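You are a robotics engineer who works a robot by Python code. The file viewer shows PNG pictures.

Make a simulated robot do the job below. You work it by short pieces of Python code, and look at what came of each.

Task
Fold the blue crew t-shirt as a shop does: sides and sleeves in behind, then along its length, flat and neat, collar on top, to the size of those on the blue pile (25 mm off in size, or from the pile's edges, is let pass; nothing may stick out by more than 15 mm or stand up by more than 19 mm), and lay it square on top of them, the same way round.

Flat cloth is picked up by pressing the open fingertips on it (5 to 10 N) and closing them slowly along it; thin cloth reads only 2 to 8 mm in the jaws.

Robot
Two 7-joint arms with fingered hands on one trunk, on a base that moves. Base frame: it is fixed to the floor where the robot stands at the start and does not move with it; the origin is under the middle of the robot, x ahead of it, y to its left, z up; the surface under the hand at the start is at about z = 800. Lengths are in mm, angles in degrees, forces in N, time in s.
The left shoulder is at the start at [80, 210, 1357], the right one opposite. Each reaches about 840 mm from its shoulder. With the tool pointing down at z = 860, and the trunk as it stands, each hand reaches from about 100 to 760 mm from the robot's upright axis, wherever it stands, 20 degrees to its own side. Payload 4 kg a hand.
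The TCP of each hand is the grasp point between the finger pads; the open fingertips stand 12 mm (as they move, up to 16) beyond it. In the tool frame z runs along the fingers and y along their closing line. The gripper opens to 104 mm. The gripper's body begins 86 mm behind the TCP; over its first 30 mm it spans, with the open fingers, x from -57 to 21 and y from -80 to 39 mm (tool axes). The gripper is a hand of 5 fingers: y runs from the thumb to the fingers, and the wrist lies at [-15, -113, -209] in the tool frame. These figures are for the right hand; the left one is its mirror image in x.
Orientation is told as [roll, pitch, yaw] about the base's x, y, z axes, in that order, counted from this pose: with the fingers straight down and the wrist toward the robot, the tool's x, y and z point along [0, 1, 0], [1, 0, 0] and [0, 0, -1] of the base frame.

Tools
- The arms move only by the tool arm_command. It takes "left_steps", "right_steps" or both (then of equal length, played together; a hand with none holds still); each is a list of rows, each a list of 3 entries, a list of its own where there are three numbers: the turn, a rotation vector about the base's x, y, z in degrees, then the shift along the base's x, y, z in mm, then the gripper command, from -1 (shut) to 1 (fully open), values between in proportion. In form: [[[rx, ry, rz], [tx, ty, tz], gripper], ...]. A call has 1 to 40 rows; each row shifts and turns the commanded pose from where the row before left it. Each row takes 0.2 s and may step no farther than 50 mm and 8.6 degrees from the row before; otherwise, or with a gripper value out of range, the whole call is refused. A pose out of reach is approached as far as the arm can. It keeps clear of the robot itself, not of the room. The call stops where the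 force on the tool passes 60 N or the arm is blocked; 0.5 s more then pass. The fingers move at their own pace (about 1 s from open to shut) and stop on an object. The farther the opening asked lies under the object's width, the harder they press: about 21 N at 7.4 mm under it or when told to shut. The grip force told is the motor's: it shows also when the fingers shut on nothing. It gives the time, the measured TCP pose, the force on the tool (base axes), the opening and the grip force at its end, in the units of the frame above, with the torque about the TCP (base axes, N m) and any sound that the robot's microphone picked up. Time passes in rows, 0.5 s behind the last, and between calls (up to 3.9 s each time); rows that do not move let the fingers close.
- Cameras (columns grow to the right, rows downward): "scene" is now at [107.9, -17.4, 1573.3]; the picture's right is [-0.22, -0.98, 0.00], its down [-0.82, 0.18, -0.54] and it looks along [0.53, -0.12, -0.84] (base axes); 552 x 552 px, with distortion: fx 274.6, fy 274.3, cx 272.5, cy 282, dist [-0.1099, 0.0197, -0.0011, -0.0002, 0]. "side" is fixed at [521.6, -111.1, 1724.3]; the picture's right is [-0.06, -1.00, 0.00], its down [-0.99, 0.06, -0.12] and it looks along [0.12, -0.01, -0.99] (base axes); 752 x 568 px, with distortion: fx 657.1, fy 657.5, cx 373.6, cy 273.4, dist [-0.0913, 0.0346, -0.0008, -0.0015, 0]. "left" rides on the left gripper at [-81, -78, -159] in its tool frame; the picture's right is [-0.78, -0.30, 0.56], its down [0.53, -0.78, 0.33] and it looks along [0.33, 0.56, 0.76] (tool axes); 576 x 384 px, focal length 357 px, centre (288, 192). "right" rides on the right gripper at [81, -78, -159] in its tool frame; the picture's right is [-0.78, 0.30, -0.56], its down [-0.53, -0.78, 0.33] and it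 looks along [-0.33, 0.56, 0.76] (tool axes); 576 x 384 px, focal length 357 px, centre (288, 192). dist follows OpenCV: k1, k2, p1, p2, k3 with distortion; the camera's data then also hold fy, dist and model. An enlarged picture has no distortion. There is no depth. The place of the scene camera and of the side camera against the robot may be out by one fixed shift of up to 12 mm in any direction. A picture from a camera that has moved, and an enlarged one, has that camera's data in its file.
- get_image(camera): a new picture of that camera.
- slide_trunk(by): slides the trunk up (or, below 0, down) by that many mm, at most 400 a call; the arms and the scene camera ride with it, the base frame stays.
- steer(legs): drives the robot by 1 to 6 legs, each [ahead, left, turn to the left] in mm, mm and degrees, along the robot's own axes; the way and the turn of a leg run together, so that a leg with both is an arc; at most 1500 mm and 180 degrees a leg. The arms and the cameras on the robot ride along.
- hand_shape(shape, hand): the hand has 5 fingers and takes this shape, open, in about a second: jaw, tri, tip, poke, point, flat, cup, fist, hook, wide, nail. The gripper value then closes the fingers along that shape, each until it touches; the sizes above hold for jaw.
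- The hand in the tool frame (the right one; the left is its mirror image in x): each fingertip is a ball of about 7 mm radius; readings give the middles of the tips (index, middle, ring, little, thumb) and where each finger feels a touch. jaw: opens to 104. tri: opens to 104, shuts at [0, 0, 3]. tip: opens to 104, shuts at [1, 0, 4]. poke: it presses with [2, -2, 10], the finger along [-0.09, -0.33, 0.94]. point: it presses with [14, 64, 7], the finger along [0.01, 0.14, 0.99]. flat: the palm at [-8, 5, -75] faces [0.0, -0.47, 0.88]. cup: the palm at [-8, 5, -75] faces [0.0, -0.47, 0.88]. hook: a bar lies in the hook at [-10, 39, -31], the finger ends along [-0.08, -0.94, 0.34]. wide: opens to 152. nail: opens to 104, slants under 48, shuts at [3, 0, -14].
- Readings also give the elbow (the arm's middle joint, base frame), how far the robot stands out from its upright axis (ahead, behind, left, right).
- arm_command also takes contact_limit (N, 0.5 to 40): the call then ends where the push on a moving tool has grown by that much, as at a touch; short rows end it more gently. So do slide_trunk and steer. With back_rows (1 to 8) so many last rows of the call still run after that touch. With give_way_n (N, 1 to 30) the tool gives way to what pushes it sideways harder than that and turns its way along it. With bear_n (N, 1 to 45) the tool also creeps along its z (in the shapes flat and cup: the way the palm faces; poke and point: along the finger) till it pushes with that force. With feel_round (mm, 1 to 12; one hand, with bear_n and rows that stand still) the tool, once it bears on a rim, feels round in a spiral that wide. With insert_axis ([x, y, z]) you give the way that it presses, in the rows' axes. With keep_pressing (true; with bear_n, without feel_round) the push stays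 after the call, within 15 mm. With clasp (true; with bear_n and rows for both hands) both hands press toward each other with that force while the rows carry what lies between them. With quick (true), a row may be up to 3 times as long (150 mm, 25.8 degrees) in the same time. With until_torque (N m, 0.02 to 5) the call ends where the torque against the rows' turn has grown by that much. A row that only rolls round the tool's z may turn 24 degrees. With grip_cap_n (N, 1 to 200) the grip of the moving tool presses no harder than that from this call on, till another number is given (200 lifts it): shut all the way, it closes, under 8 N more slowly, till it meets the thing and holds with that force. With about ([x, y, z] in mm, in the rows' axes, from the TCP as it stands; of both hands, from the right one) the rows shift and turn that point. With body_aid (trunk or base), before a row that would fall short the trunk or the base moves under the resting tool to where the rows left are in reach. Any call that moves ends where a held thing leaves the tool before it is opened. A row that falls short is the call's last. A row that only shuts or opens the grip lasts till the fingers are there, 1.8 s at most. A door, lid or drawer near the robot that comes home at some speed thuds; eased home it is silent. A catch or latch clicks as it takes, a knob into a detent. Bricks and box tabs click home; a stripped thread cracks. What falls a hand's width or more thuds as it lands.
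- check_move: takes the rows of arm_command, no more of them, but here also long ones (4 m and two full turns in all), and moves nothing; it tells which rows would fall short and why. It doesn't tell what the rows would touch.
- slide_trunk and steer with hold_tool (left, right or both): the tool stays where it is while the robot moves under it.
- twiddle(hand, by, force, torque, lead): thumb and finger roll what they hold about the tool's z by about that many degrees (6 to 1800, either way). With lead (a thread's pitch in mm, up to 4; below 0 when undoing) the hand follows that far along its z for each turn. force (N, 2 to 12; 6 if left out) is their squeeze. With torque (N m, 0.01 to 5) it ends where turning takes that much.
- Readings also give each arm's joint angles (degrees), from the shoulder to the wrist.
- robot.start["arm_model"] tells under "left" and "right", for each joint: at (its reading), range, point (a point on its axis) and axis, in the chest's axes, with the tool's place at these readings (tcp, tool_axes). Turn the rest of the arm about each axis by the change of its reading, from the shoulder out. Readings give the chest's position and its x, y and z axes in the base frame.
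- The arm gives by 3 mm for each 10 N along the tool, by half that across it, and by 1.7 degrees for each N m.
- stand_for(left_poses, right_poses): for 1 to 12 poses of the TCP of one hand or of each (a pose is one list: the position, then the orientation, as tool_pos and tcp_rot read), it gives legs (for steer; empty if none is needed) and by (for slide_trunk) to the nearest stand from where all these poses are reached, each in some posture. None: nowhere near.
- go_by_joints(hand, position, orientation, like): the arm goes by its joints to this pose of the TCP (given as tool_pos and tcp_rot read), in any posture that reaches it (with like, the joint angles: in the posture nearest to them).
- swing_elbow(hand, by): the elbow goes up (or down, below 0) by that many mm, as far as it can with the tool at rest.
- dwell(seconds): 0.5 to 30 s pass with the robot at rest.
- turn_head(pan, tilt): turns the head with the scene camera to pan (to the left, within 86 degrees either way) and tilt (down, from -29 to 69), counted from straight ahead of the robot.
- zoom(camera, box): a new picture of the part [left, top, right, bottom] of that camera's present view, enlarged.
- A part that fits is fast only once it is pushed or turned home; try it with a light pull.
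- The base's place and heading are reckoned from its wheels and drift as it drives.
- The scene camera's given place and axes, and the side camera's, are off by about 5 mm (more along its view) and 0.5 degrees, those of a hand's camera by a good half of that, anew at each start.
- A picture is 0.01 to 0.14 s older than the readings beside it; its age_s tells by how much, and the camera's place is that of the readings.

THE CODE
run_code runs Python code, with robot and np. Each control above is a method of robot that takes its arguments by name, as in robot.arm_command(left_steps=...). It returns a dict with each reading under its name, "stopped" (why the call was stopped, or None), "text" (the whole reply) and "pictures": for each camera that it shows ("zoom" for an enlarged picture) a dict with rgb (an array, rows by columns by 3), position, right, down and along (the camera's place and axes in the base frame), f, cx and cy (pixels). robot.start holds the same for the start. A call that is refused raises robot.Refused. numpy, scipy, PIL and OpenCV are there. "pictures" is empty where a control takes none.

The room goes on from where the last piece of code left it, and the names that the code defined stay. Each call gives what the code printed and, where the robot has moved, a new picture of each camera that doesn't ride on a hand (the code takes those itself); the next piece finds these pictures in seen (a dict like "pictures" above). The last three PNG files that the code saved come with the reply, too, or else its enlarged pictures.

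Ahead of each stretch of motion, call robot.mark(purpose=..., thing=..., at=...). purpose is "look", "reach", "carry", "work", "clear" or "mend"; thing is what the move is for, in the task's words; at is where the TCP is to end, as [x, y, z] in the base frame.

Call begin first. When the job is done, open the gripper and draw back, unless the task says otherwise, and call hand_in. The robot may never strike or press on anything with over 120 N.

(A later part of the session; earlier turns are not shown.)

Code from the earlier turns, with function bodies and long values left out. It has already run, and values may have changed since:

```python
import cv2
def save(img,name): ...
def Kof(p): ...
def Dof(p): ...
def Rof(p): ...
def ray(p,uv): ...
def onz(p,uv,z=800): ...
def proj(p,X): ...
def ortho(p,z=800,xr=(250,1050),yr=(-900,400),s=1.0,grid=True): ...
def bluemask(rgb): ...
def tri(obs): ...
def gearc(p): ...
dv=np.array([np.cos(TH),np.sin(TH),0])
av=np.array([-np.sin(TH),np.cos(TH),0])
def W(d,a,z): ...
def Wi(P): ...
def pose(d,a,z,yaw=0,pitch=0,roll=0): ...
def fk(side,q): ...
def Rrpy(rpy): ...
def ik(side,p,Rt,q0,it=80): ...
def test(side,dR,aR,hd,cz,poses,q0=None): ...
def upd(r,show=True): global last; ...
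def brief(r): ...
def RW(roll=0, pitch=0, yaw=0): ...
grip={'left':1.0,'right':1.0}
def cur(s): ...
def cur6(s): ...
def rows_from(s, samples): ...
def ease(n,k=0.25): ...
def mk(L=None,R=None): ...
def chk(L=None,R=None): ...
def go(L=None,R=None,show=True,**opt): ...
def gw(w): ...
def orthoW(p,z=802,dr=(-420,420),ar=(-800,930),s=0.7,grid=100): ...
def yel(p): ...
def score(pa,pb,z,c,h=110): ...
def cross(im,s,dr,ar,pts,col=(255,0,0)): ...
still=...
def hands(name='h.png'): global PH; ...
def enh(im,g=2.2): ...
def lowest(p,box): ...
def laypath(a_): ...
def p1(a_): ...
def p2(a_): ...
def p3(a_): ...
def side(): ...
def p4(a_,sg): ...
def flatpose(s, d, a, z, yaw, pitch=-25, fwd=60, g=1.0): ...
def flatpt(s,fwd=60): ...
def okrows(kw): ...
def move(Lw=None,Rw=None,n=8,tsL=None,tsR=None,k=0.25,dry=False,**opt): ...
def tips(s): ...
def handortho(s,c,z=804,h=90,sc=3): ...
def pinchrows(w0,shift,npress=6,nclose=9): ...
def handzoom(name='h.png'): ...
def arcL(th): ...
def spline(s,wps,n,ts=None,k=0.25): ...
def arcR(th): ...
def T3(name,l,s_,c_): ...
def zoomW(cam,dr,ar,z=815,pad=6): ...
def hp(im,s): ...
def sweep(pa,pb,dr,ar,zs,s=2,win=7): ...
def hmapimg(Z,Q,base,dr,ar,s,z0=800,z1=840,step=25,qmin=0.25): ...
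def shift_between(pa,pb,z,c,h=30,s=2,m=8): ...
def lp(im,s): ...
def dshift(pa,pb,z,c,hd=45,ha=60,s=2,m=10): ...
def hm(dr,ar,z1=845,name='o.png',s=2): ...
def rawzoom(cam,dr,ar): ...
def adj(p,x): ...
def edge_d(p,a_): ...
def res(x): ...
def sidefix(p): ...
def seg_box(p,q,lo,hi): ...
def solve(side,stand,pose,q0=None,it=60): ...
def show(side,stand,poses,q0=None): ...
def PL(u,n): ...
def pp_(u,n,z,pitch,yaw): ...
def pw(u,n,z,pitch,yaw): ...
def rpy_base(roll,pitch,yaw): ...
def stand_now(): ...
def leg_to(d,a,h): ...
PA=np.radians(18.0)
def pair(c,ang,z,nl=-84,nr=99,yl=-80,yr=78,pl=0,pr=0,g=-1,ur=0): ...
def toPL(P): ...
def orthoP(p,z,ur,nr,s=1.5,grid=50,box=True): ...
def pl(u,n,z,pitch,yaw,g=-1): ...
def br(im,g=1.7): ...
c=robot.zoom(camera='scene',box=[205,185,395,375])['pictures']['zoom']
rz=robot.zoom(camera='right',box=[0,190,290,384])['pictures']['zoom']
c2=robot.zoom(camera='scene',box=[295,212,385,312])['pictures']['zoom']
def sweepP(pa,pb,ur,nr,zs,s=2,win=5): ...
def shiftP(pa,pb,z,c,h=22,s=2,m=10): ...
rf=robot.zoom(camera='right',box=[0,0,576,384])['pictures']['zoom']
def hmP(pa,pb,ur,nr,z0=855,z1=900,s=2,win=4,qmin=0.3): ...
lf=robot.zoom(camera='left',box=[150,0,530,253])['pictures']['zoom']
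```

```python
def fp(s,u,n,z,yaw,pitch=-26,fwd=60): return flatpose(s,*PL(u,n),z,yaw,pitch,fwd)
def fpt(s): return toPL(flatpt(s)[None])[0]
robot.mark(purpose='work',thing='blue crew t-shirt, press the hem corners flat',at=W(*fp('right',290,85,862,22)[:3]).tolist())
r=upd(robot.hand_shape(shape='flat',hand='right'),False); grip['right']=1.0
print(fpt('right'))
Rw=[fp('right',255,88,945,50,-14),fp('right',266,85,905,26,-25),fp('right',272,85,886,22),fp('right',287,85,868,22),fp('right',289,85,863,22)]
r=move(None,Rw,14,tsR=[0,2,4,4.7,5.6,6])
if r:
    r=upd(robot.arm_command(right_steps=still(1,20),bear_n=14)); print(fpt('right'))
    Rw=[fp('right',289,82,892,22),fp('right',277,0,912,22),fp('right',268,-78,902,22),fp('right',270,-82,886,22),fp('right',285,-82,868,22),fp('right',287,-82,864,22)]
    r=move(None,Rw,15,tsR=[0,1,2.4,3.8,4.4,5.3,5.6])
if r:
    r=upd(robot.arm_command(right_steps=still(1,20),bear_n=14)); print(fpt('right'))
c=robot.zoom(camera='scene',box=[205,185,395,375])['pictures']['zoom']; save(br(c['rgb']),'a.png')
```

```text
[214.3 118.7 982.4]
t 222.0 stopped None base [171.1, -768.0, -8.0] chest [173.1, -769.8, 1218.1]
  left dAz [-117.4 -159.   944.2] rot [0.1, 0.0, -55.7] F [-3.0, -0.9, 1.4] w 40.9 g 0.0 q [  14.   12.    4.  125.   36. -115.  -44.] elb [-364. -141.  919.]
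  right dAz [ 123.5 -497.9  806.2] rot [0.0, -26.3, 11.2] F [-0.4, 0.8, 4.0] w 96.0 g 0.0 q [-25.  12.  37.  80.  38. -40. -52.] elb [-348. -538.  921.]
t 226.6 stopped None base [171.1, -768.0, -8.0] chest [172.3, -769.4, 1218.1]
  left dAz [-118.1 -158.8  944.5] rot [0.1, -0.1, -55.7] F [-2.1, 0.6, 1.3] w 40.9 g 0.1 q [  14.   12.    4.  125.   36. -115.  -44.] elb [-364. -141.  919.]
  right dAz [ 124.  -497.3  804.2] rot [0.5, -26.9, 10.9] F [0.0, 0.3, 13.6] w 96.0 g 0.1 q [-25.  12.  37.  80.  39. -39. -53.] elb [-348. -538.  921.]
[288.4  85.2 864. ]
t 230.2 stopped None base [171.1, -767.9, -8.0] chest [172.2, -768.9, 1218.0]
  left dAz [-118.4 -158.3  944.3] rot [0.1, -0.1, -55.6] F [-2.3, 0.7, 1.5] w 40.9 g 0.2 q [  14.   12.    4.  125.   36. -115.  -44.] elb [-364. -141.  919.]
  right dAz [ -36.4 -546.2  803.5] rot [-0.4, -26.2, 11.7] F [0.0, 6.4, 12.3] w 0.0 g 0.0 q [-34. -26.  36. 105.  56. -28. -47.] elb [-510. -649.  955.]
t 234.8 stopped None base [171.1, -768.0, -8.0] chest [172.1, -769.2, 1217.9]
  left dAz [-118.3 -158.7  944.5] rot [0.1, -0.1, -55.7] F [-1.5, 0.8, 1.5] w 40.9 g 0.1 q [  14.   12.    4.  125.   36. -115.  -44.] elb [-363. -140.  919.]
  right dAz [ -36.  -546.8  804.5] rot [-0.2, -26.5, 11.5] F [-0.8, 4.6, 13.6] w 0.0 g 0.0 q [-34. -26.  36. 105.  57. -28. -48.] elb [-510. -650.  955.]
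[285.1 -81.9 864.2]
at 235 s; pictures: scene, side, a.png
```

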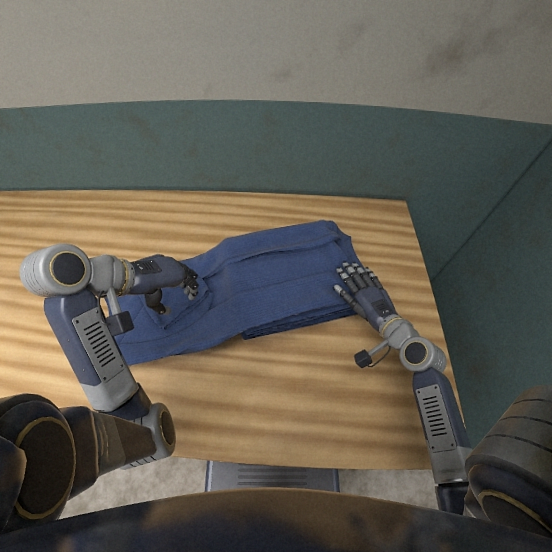

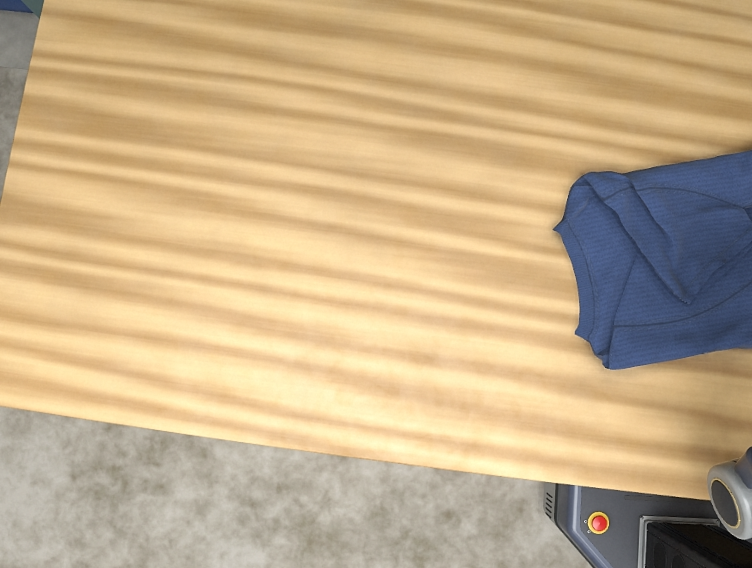

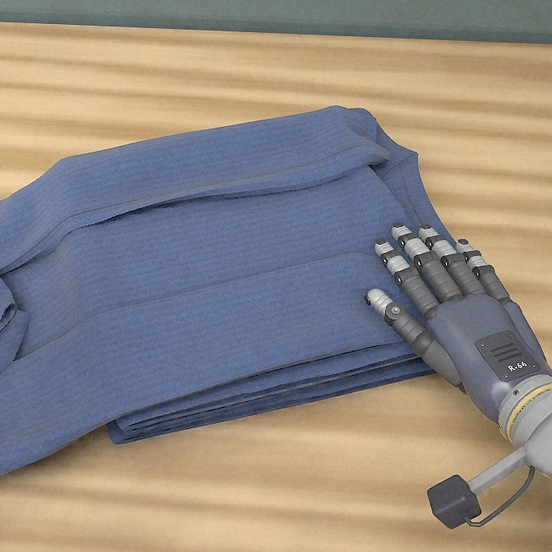

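```python
robot.mark(purpose='reach',thing='blue crew t-shirt, far shoulder',at=W(*PL(-305,100),815).tolist())
r=move(None,[fp('right',285,-82,900,24,-25),pl(300,-60,915,-10,50,1),pl(290,10,955,0,80,1)],12,tsR=[0,1,3,5])
r=upd(robot.hand_shape(shape='jaw',hand='right'),False); grip['right']=1.0
hands()
c=robot.zoom(camera='scene',box=[205,185,395,375])['pictures']['zoom']; save(br(c['rgb']),'a.png')
rf=robot.zoom(camera='right',box=[0,0,576,384])['pictures']['zoom']
save(hmP(c,rf,(0,360),(-160,160)),'o.png')
```

```text
t 238.2 stopped None base [171.1, -768.0, -8.0] chest [173.8, -770.2, 1218.4]
  left dAz [-117.1 -159.2  944.1] rot [0.1, 0.0, -55.7] F [-1.3, 0.3, 2.2] w 40.9 g 0.2 q [  14.   12.    4.  125.   36. -115.  -44.] elb [-364. -141.  920.]
  right dAz [  82.7 -519.2  945.6] rot [-0.4, 1.2, 69.3] F [-1.6, -0.8, 1.6] w 0.0 g 0.0 q [  -3.   50.   23.   70.   20. -115.  -81.] elb [-171. -541. 1009.]
at 239 s; pictures: scene, side, h.png, a.png, o.png
```

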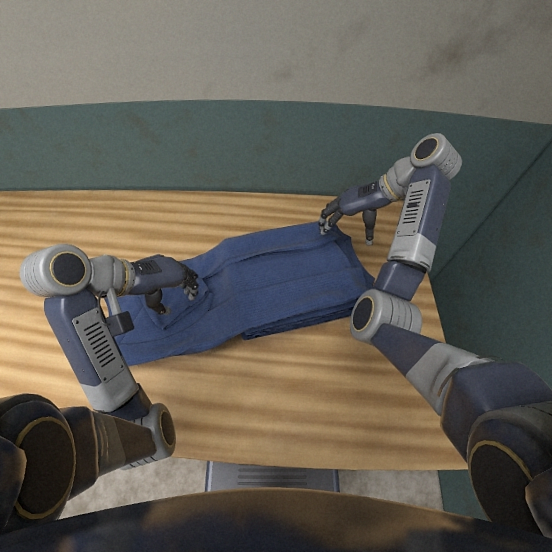

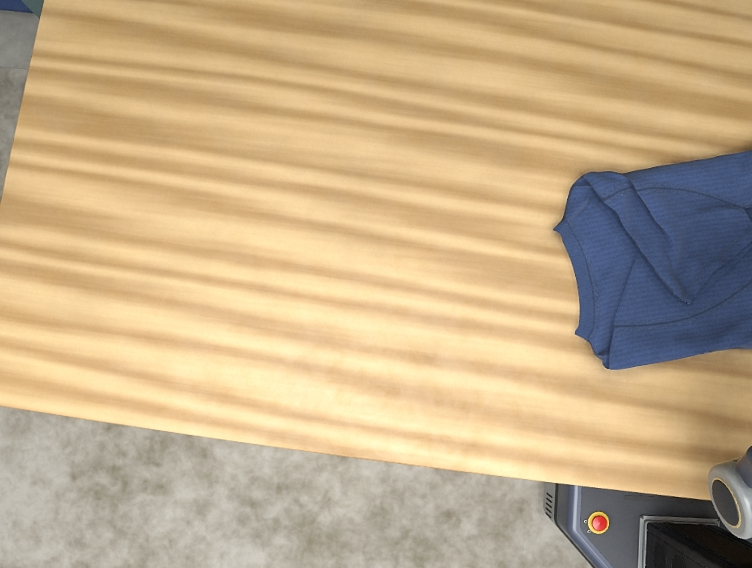

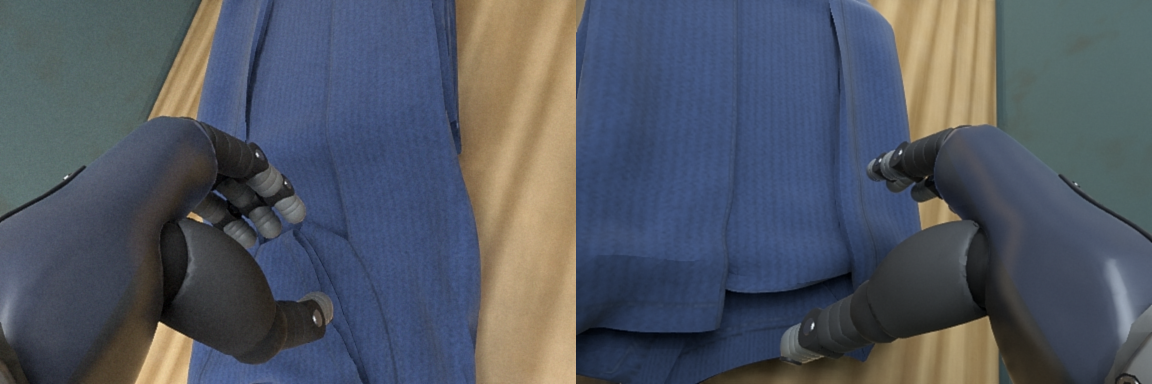

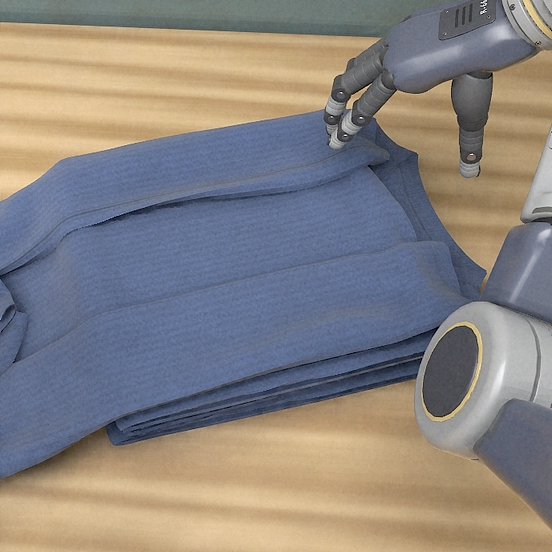

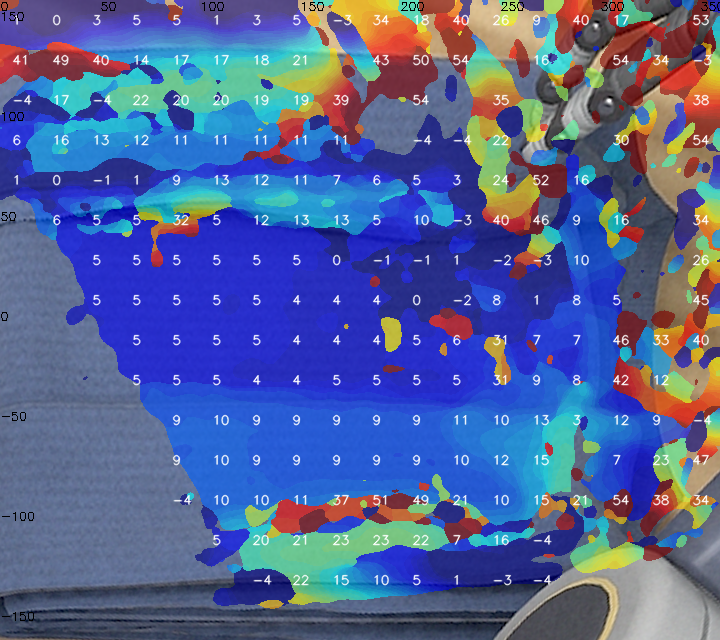

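```python
robot.mark(purpose='reach',thing='blue crew t-shirt, shoulders',at=W(*PL(-305,100),815).tolist())
lg=leg_to(-565,-80,3); print(lg)
r=upd(robot.steer(legs=[lg])); print(stand_now())
sz=sidefix(robot.zoom(camera='side',box=[530,150,752,390])['pictures']['zoom'])
Pc=robot.get_image(camera='scene')['pictures']['scene']
hands()
save(br(np.hstack([orthoP(sz,808,(-400,-150),(-180,200),2,25),orthoP(PH['left'],808,(-400,-150),(-180,200),2,25),orthoP(Pc,808,(-400,-150),(-180,200),2,25)])),'o.png')
```

```text
[-74.07254017887577, 287.3687019472507, 0.3000000000000007]
t 241.7 stopped None base [136.3, -477.2, -7.6] chest [138.0, -479.0, 1218.4]
  left dAz [-207.6  122.8  944. ] rot [0.1, 0.0, -55.3] F [-3.0, 0.0, 1.6] w 40.9 g 0.0 q [  14.   12.    4.  125.   36. -115.  -44.] elb [-455.  140.  920.]
  right dAz [  -5.4 -235.9  945.6] rot [-0.4, 1.2, 69.7] F [-1.9, -0.3, 0.8] w 104.0 g 0.1 q [  -3.   50.   23.   70.   20. -115.  -81.] elb [-258. -259. 1009.]
[-564.9  -84.     3.1]
at 242 s; pictures: scene, side, h.png, o.png
```

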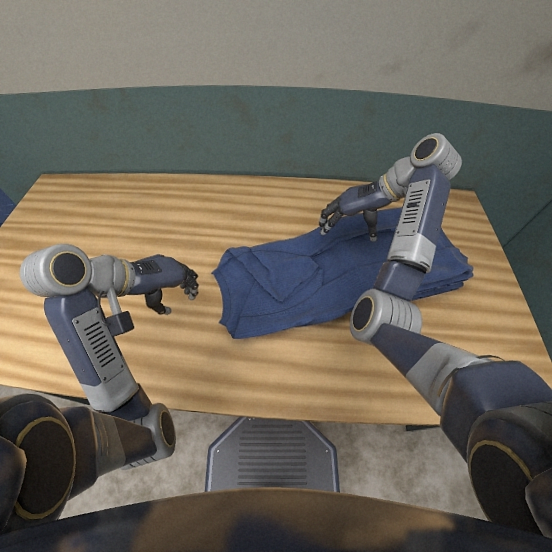

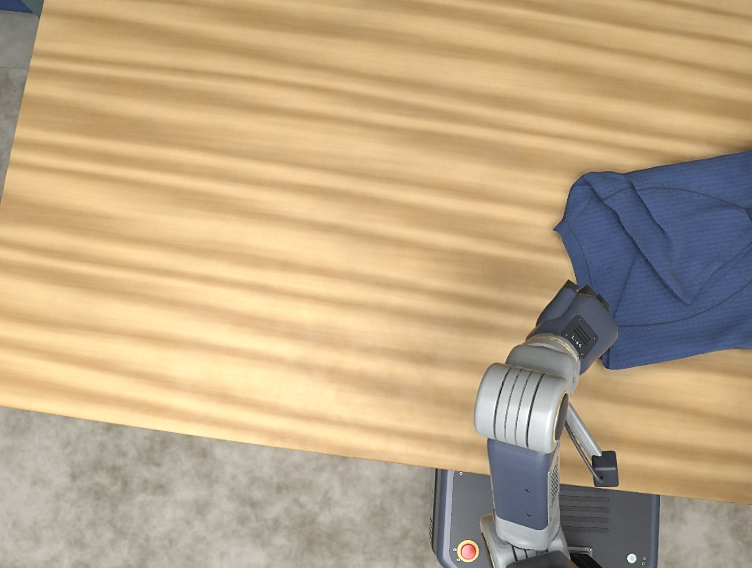

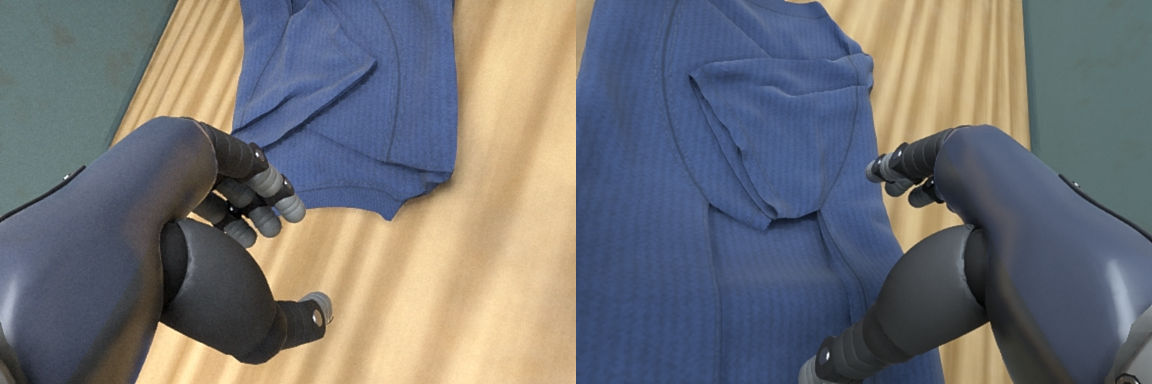

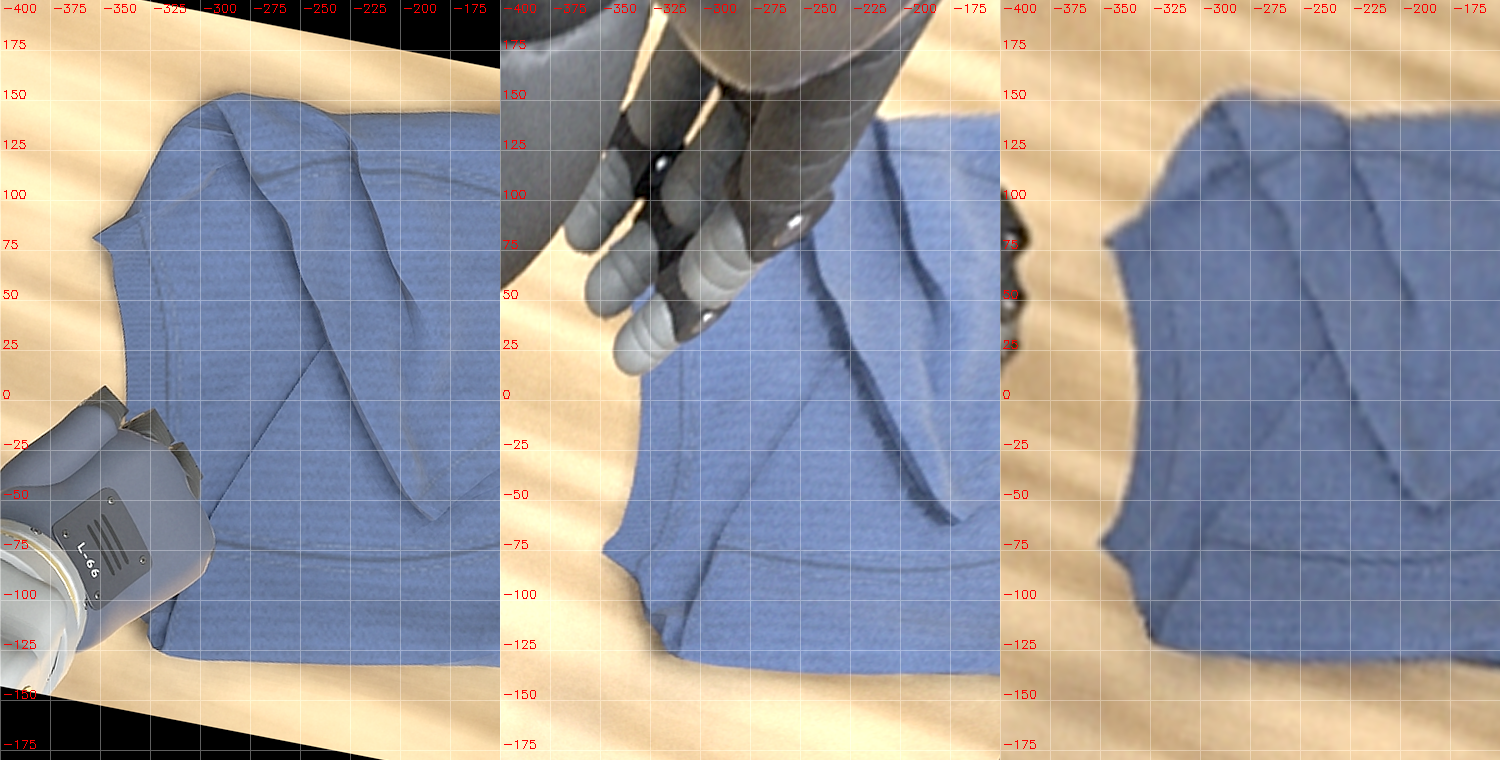

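```python
cz=robot.zoom(camera='scene',box=[205,225,345,350])['pictures']['zoom']
rf=robot.zoom(camera='right',box=[60,0,360,200])['pictures']['zoom']
print([shiftP(sz,cz,810,c_) for c_ in [(-200,-100),(-150,-100),(-290,20),(-150,50)]])
save(np.hstack([hmP(sz,cz,(-370,-70),(-160,170),800,845),hmP(cz,rf,(-370,-70),(-160,170),800,845)]),'o.png')
save(np.hstack([br(enh(cz['rgb'],1.4)),cv2.resize(br(enh(rf['rgb'],1.4)),(828,552))]),'a.png')
```

```text
[(0.73, -3.0, 3.5), (0.58, -2.5, 3.5), (0.63, -6.0, 5.5), (0.4, -1.5, 0.5)]
at 242 s; pictures: o.png, a.png
```

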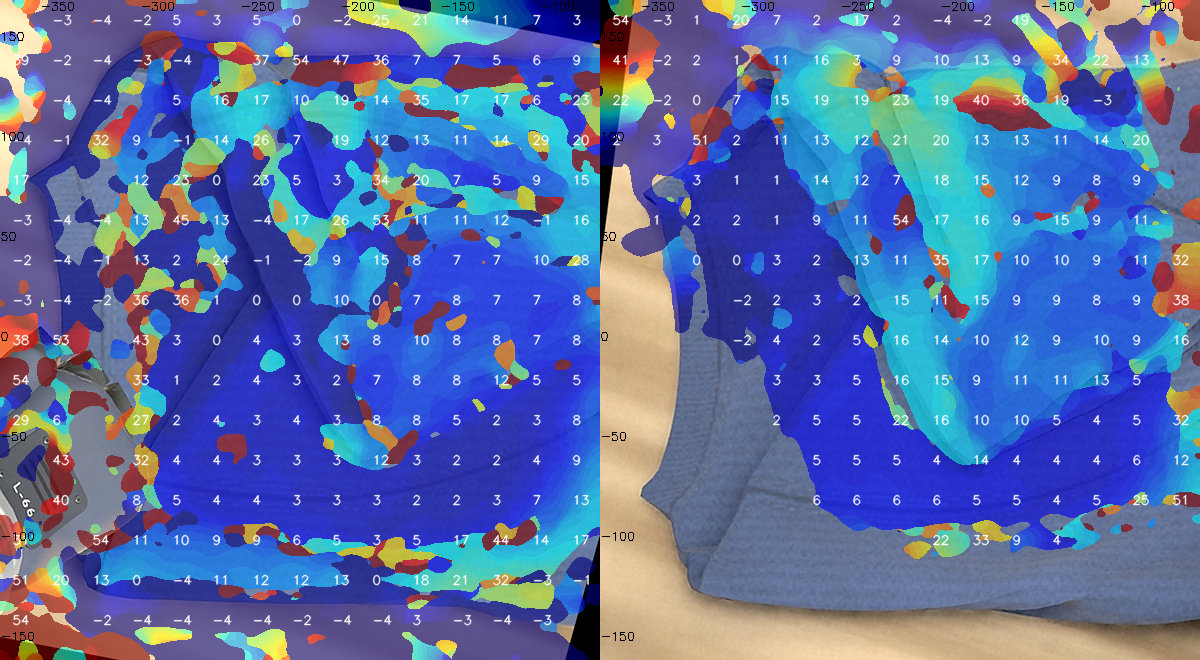

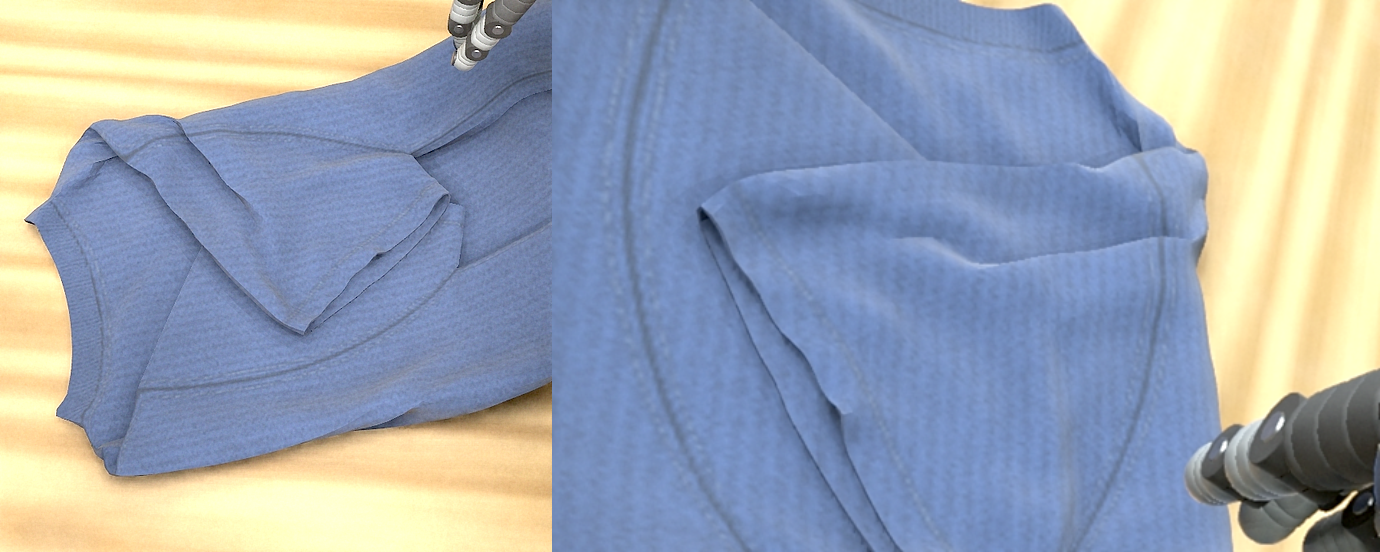

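```python
robot.mark(purpose='reach',thing='blue crew t-shirt, shoulders',at=W(*PL(-309,84),815).tolist())
g=gw(34)
Lw=[pl(-350,-72,915,0,-54,g),pl(-316,-85,870,0,-60,g),pl(-312,-86,838,0,-62,g)]
Rw=[pl(-150,65,930,0,82,gw(70)),pl(-285,82,880,0,88,g),pl(-309,84,838,0,90,g)]
r=move(Lw,Rw,14,tsL=[0,2,3.6,4.6],tsR=[0,2,3.6,4.6])
hands()
def handP(s,c,z=804,h=70,sc=3.5):
    ur=(c[0]-h,c[0]+h); nr=(c[1]-h,c[1]+h); im=br(orthoP(PH[s],z,ur,nr,sc,20,False))
    for u_,n_,_ in toPL(tips(s)): cv2.drawMarker(im,(int((u_-ur[0])*sc),int((nr[1]-n_)*sc)),(255,0,0),cv2.MARKER_CROSS,10,1)
    return im
print(toPL(tips('left')));print(toPL(tips('right')))
save(np.hstack([handP('left',(-312,-86)),handP('right',(-309,84))]),'o.png')
```

```text
t 244.9 stopped None base [136.2, -477.2, -7.6] chest [137.9, -478.3, 1218.8]
  left dAz [-194.3   27.4  837.6] rot [0.0, 0.2, -72.6] F [-2.9, 0.7, 1.4] w 35.3 g 0.1 q [  4.   2.  -6. 110.  32. -92. -56.] elb [-507.  130.  917.]
  right dAz [-31.7  77.6 837.9] rot [0.0, -0.2, 79.0] F [-1.7, -1.0, 1.6] w 35.9 g 0.0 q [-32.  52.  18.  41.  21. -77. -69.] elb [-293. -155. 1019.]
[[-287.7  -87.6  833.6]
 [-291.2  -71.1  833.2]
 [-293.   -54.8  837.5]
 [-292.7  -39.   849.5]
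 [-335.4  -90.   834.8]]
[[-334.2   86.4  833.7]
 [-328.6  102.7  834. ]
 [-324.9  118.4  837.6]
 [-321.8  132.9  849.8]
 [-286.9   76.3  834.9]]
at 245 s; pictures: scene, side, h.png, o.png
```

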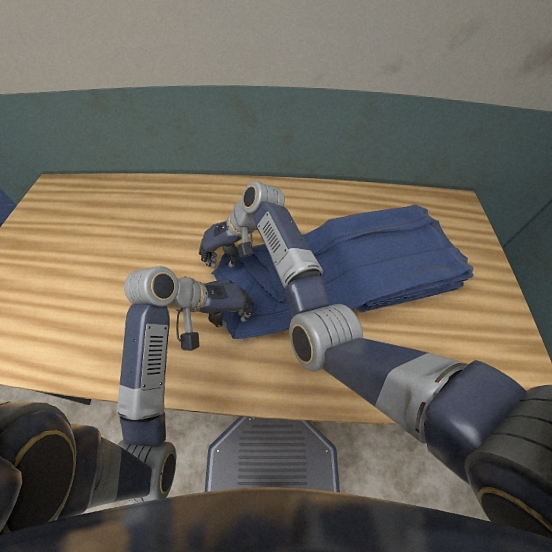

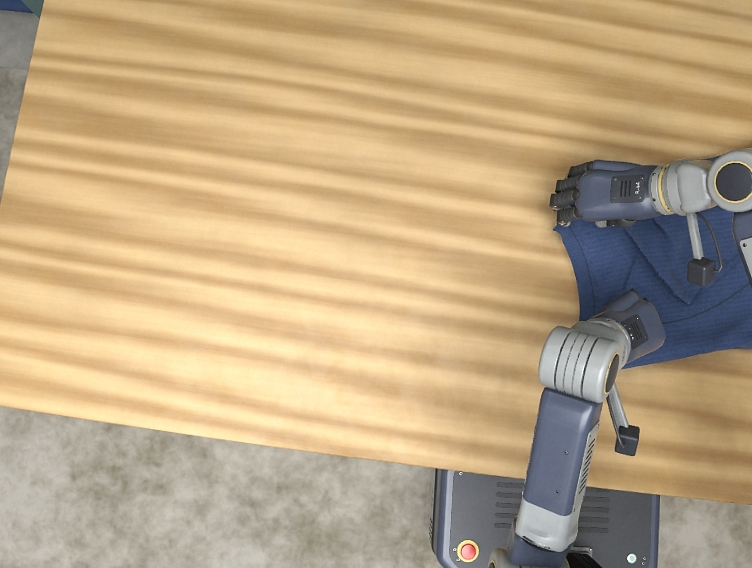

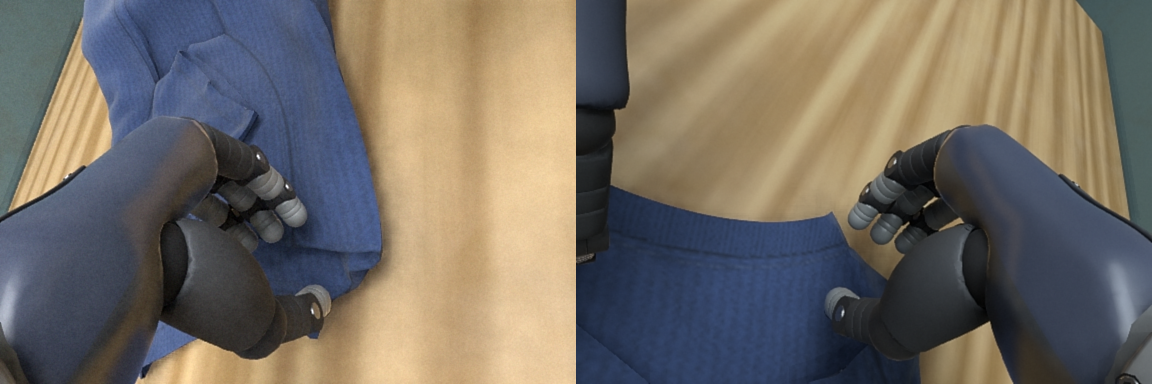

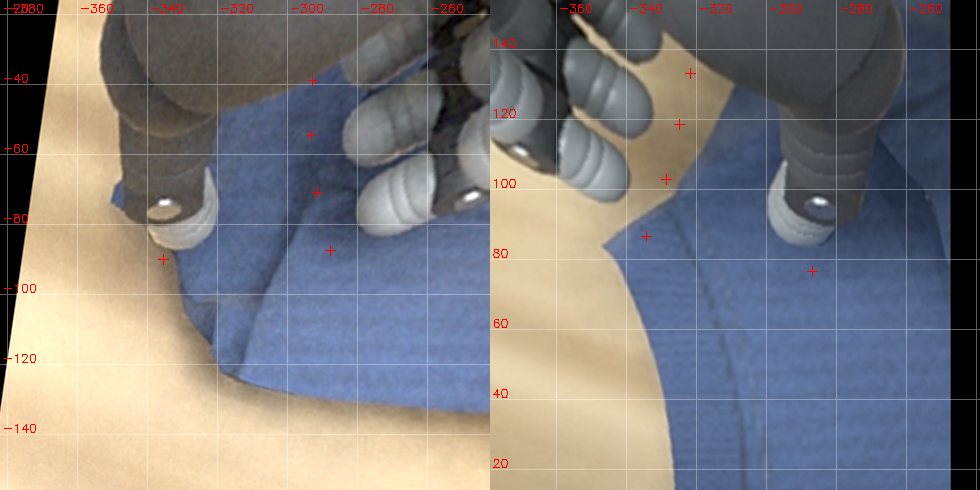

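```python
g=gw(34)
r=move([pl(-305,-84,821,0,-62,g)],[pl(-302,86,820,0,90,g)],4)
robot.mark(purpose='work',thing='blue crew t-shirt, pinch the shoulders',at=W(*PL(-292,86),813).tolist())
UV=np.sin(PA)*dv-np.cos(PA)*av; NV=np.cos(PA)*dv+np.sin(PA)*av
r=upd(robot.arm_command(left_steps=pinchrows(34,10*UV,7,9),right_steps=pinchrows(34,12*UV,7,9),bear_n=8))
grip['left']=grip['right']=-1.0
print(toPL(tips('left')));print(toPL(tips('right')))
_=handzoom()
```

```text
t 246.2 stopped None base [136.2, -477.2, -7.6] chest [137.8, -478.3, 1218.8]
  left dAz [-190.4   21.4  820.9] rot [-0.1, 0.2, -72.6] F [-3.0, 0.4, 2.0] w 35.3 g 0.0 q [  3.   1.  -6. 107.  32. -89. -57.] elb [-510.  129.  917.]
  right dAz [-27.7  70.  819.6] rot [0.1, 0.3, 79.5] F [-1.5, 0.2, 1.1] w 35.9 g 0.2 q [-31.  52.  18.  37.  21. -75. -72.] elb [-290. -159. 1019.]
t 250.1 stopped None base [136.3, -477.2, -7.6] chest [137.0, -478.0, 1218.9]
  left dAz [-187.    12.8  813.4] rot [-0.2, -0.5, -72.4] F [-2.3, 3.4, 9.7] w 4.0 g 21.5 q [  2.   1.  -7. 105.  32. -86. -56.] elb [-510.  130.  918.]
  right dAz [-23.3  60.4 813.1] rot [0.0, -0.1, 79.4] F [-2.4, 1.0, 8.1] w 7.8 g 21.1 q [-30.  52.  18.  36.  22. -74. -74.] elb [-289. -164. 1018.]
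[[-287.4  -88.4  810.1]
 [-293.5  -72.3  811.1]
 [-295.6  -56.5  812.8]
 [-296.7  -39.8  825.9]
 [-293.8  -83.5  815.5]]
[[-304.3   84.4  809.2]
 [-297.   100.3  810. ]
 [-288.1  115.1  812.8]
 [-285.9  129.1  825.4]
 [-289.4   83.8  813.8]]
at 250 s; pictures: scene, side, h.png
```

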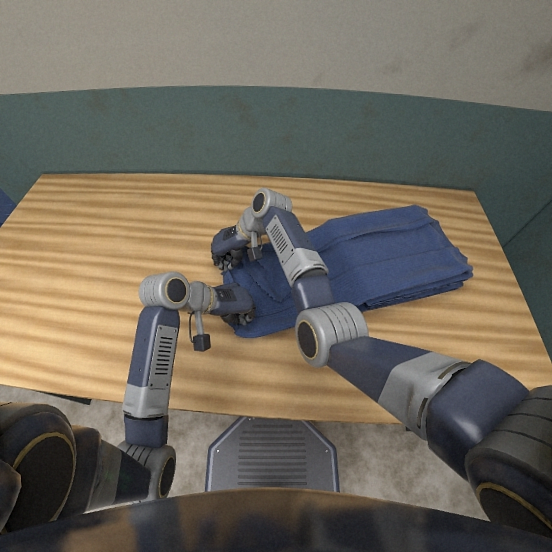

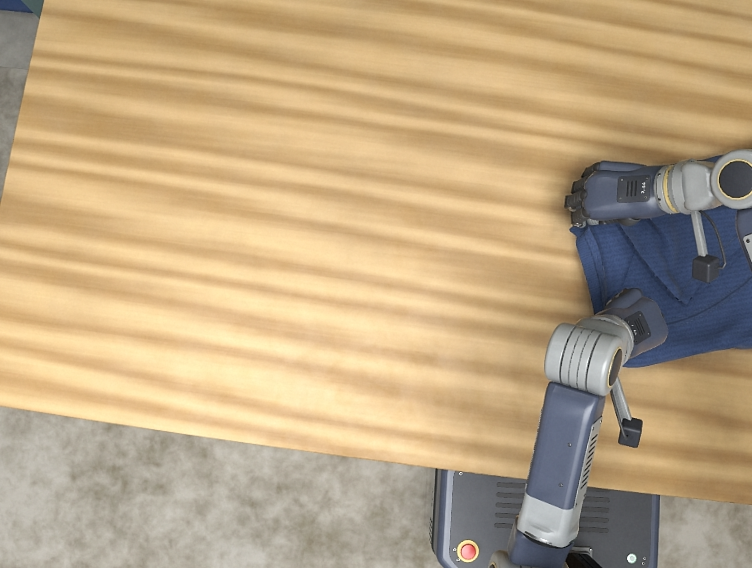

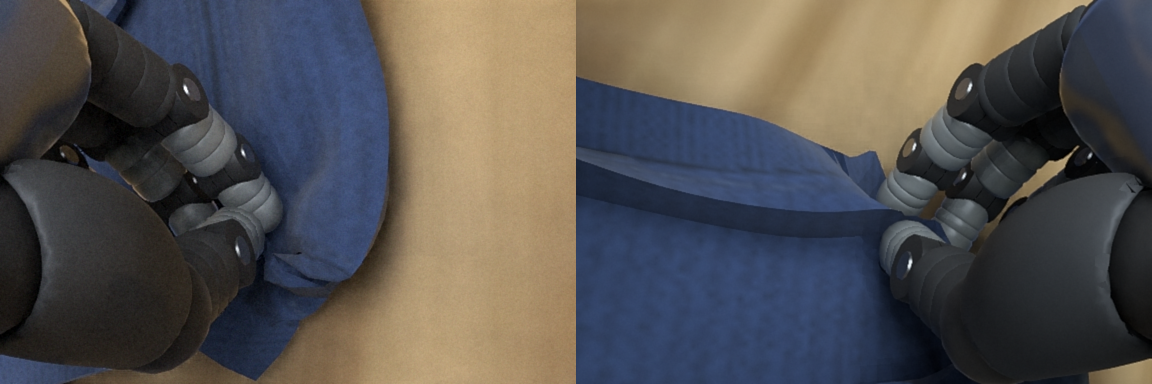

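```python
robot.mark(purpose='work',thing='blue crew t-shirt, fold the collar half over onto the pile',at=W(*PL(285,86),888).tolist())
r=move([pl(-291,-84,852,0,-62)],[pl(-287,86,852,0,90)],5)
_=handzoom()
cz=robot.zoom(camera='scene',box=[185,235,305,355])['pictures']['zoom']; save(br(cz['rgb']),'a.png')
```

```text
t 251.3 stopped stopped in row 4 (left hand): the held thing left the tool; the commanded pose is now the measured one base [136.2, -477.2, -7.6] chest [137.9, -478.3, 1218.8]
  left dAz [-187.5    9.7  828.3] rot [0.0, 0.0, -73.0] F [-2.7, 0.0, 1.6] w 0.0 g 15.3 q [  2.   2.  -8. 107.  32. -89. -54.] elb [-504.  130.  917.]
  right dAz [-23.1  56.9 825.9] rot [0.1, 0.3, 79.5] F [-2.1, 0.7, 2.0] w 7.1 g 21.3 q [-30.  52.  17.  39.  21. -77. -72.] elb [-289. -164. 1017.]
at 252 s; pictures: scene, side, h.png, a.png
```

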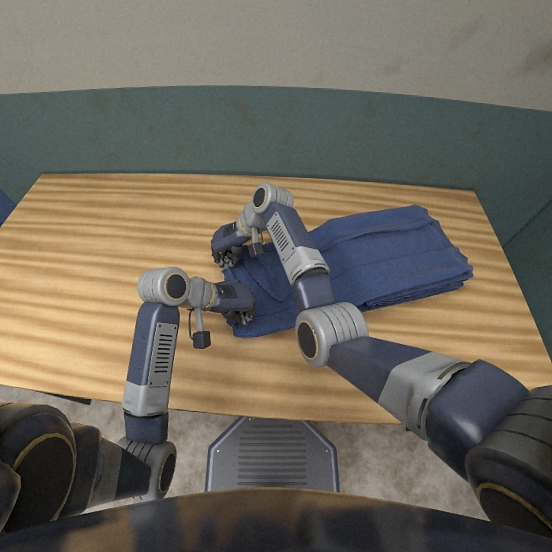

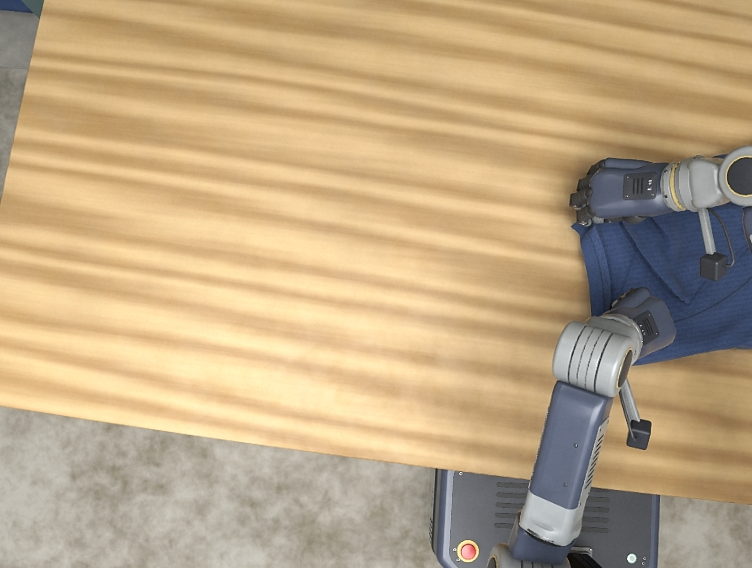

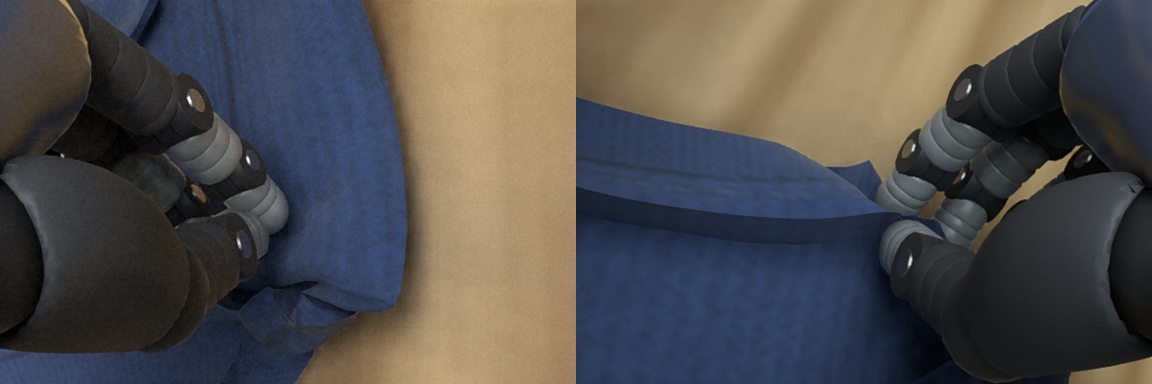

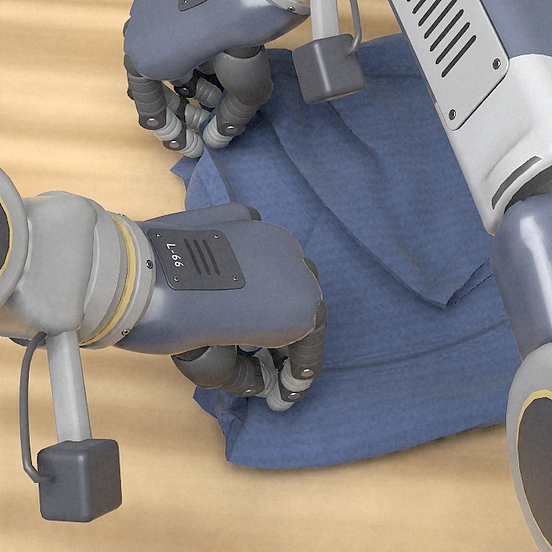

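```python
robot.mark(purpose='mend',thing='blue crew t-shirt, pinch the near shoulder again',at=W(*PL(-298,-84),814).tolist())
g=gw(48)
r=move([pl(-295,-84,840,-2,-63,gw(20)),pl(-298,-84,842,-4,-64,g)],None,6,tsL=[0,1,2])
hands()
print(toPL(tips('left')))
cz=robot.zoom(camera='scene',box=[185,235,305,355])['pictures']['zoom']
save(np.hstack([handP('left',(-305,-86),806),orthoP(br_p:=dict(cz,rgb=br(cz['rgb'])),806,(-375,-235),(-156,-16),3.5,20,False)]),'o.png')
```

```text
t 253.4 stopped None base [136.2, -477.2, -7.6] chest [137.8, -478.3, 1218.8]
  left dAz [-187.3   14.5  841.6] rot [0.1, -4.1, -74.8] F [-3.2, 0.6, 1.9] w 46.0 g 0.1 q [  4.   2.  -6. 108.  37. -90. -58.] elb [-505.  130.  917.]
  right dAz [-23.2  57.  825.9] rot [0.1, 0.3, 79.5] F [-2.0, 0.8, 1.9] w 2.5 g 21.3 q [-30.  52.  17.  39.  21. -77. -72.] elb [-289. -164. 1017.]
[[-266.6  -85.4  839.9]
 [-268.4  -68.4  839.9]
 [-270.2  -52.3  843.4]
 [-271.2  -36.9  856.3]
 [-327.6  -87.2  837.1]]
at 254 s; pictures: scene, side, h.png, o.png
```

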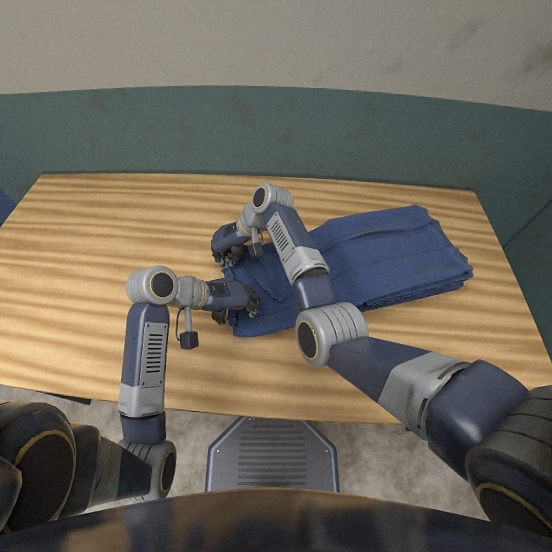

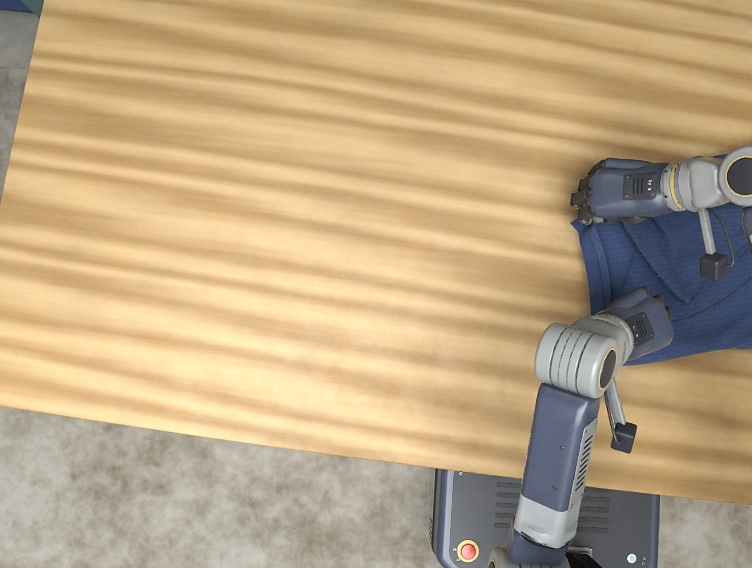

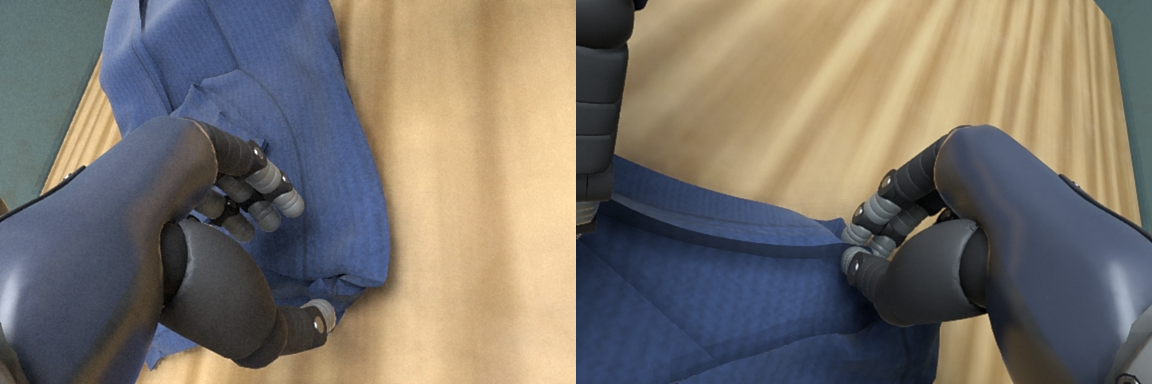

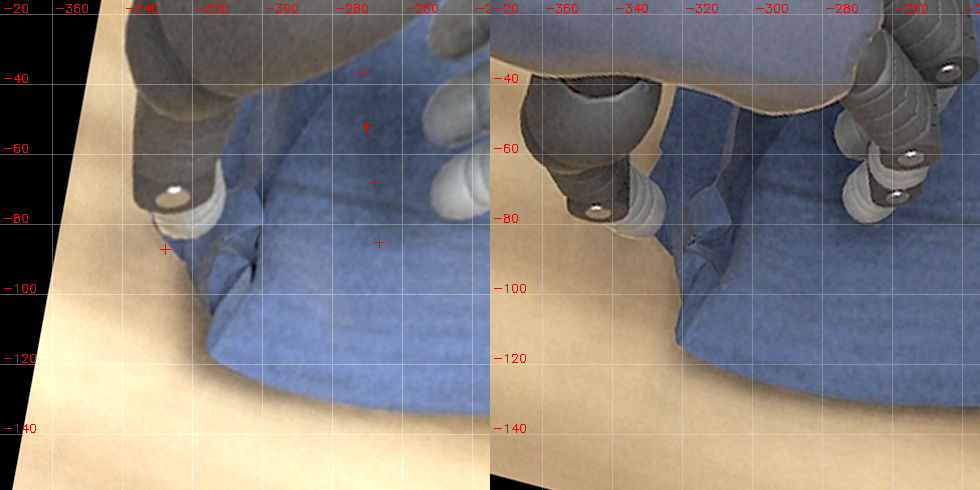

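```python
g=gw(42)
r=move([pl(-296,-82,821,-3.5,-66,g)],None,4)
print(toPL(tips('left')))
r=upd(robot.arm_command(left_steps=pinchrows(42,8*UV,7,10),bear_n=10))
grip['left']=-1.0
print(toPL(tips('left')))
_=handzoom()
cz=robot.zoom(camera='scene',box=[185,235,305,355])['pictures']['zoom']; save(br(cz['rgb']),'a.png')
```

```text
t 254.6 stopped None base [136.2, -477.2, -7.6] chest [137.9, -478.3, 1218.8]
  left dAz [-186.6   13.4  821.1] rot [-0.4, -3.4, -76.3] F [-3.2, 0.7, 2.8] w 42.4 g 0.1 q [  4.   2.  -6. 105.  37. -89. -61.] elb [-507.  130.  917.]
  right dAz [-23.2  57.  825.8] rot [0.1, 0.3, 79.5] F [-2.1, 0.6, 1.9] w 2.1 g 21.2 q [-30.  52.  17.  39.  21. -77. -72.] elb [-289. -164. 1017.]
[[-268.4  -86.2  819.1]
 [-269.9  -69.2  819.5]
 [-271.   -53.5  822.5]
 [-271.5  -36.4  834.6]
 [-325.6  -86.5  815.9]]
t 259.1 stopped None base [136.3, -477.2, -7.6] chest [137.4, -478.2, 1218.9]
  left dAz [-182.6    4.9  813.4] rot [0.0, -3.8, -76.7] F [-2.8, 2.9, 10.4] w 9.7 g 21.6 q [  3.   2.  -6. 103.  37. -86. -62.] elb [-506.  130.  917.]
  right dAz [-23.5  57.  826. ] rot [0.1, 0.3, 79.5] F [-2.2, 0.7, 1.0] w 2.1 g 20.8 q [-30.  52.  17.  39.  21. -77. -72.] elb [-289. -164. 1017.]
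[[-277.6  -86.6  810.6]
 [-276.3  -69.6  811.1]
 [-283.4  -54.7  814.5]
 [-283.9  -37.9  826. ]
 [-291.7  -84.   812.5]]
at 259 s; pictures: scene, side, h.png, a.png
```

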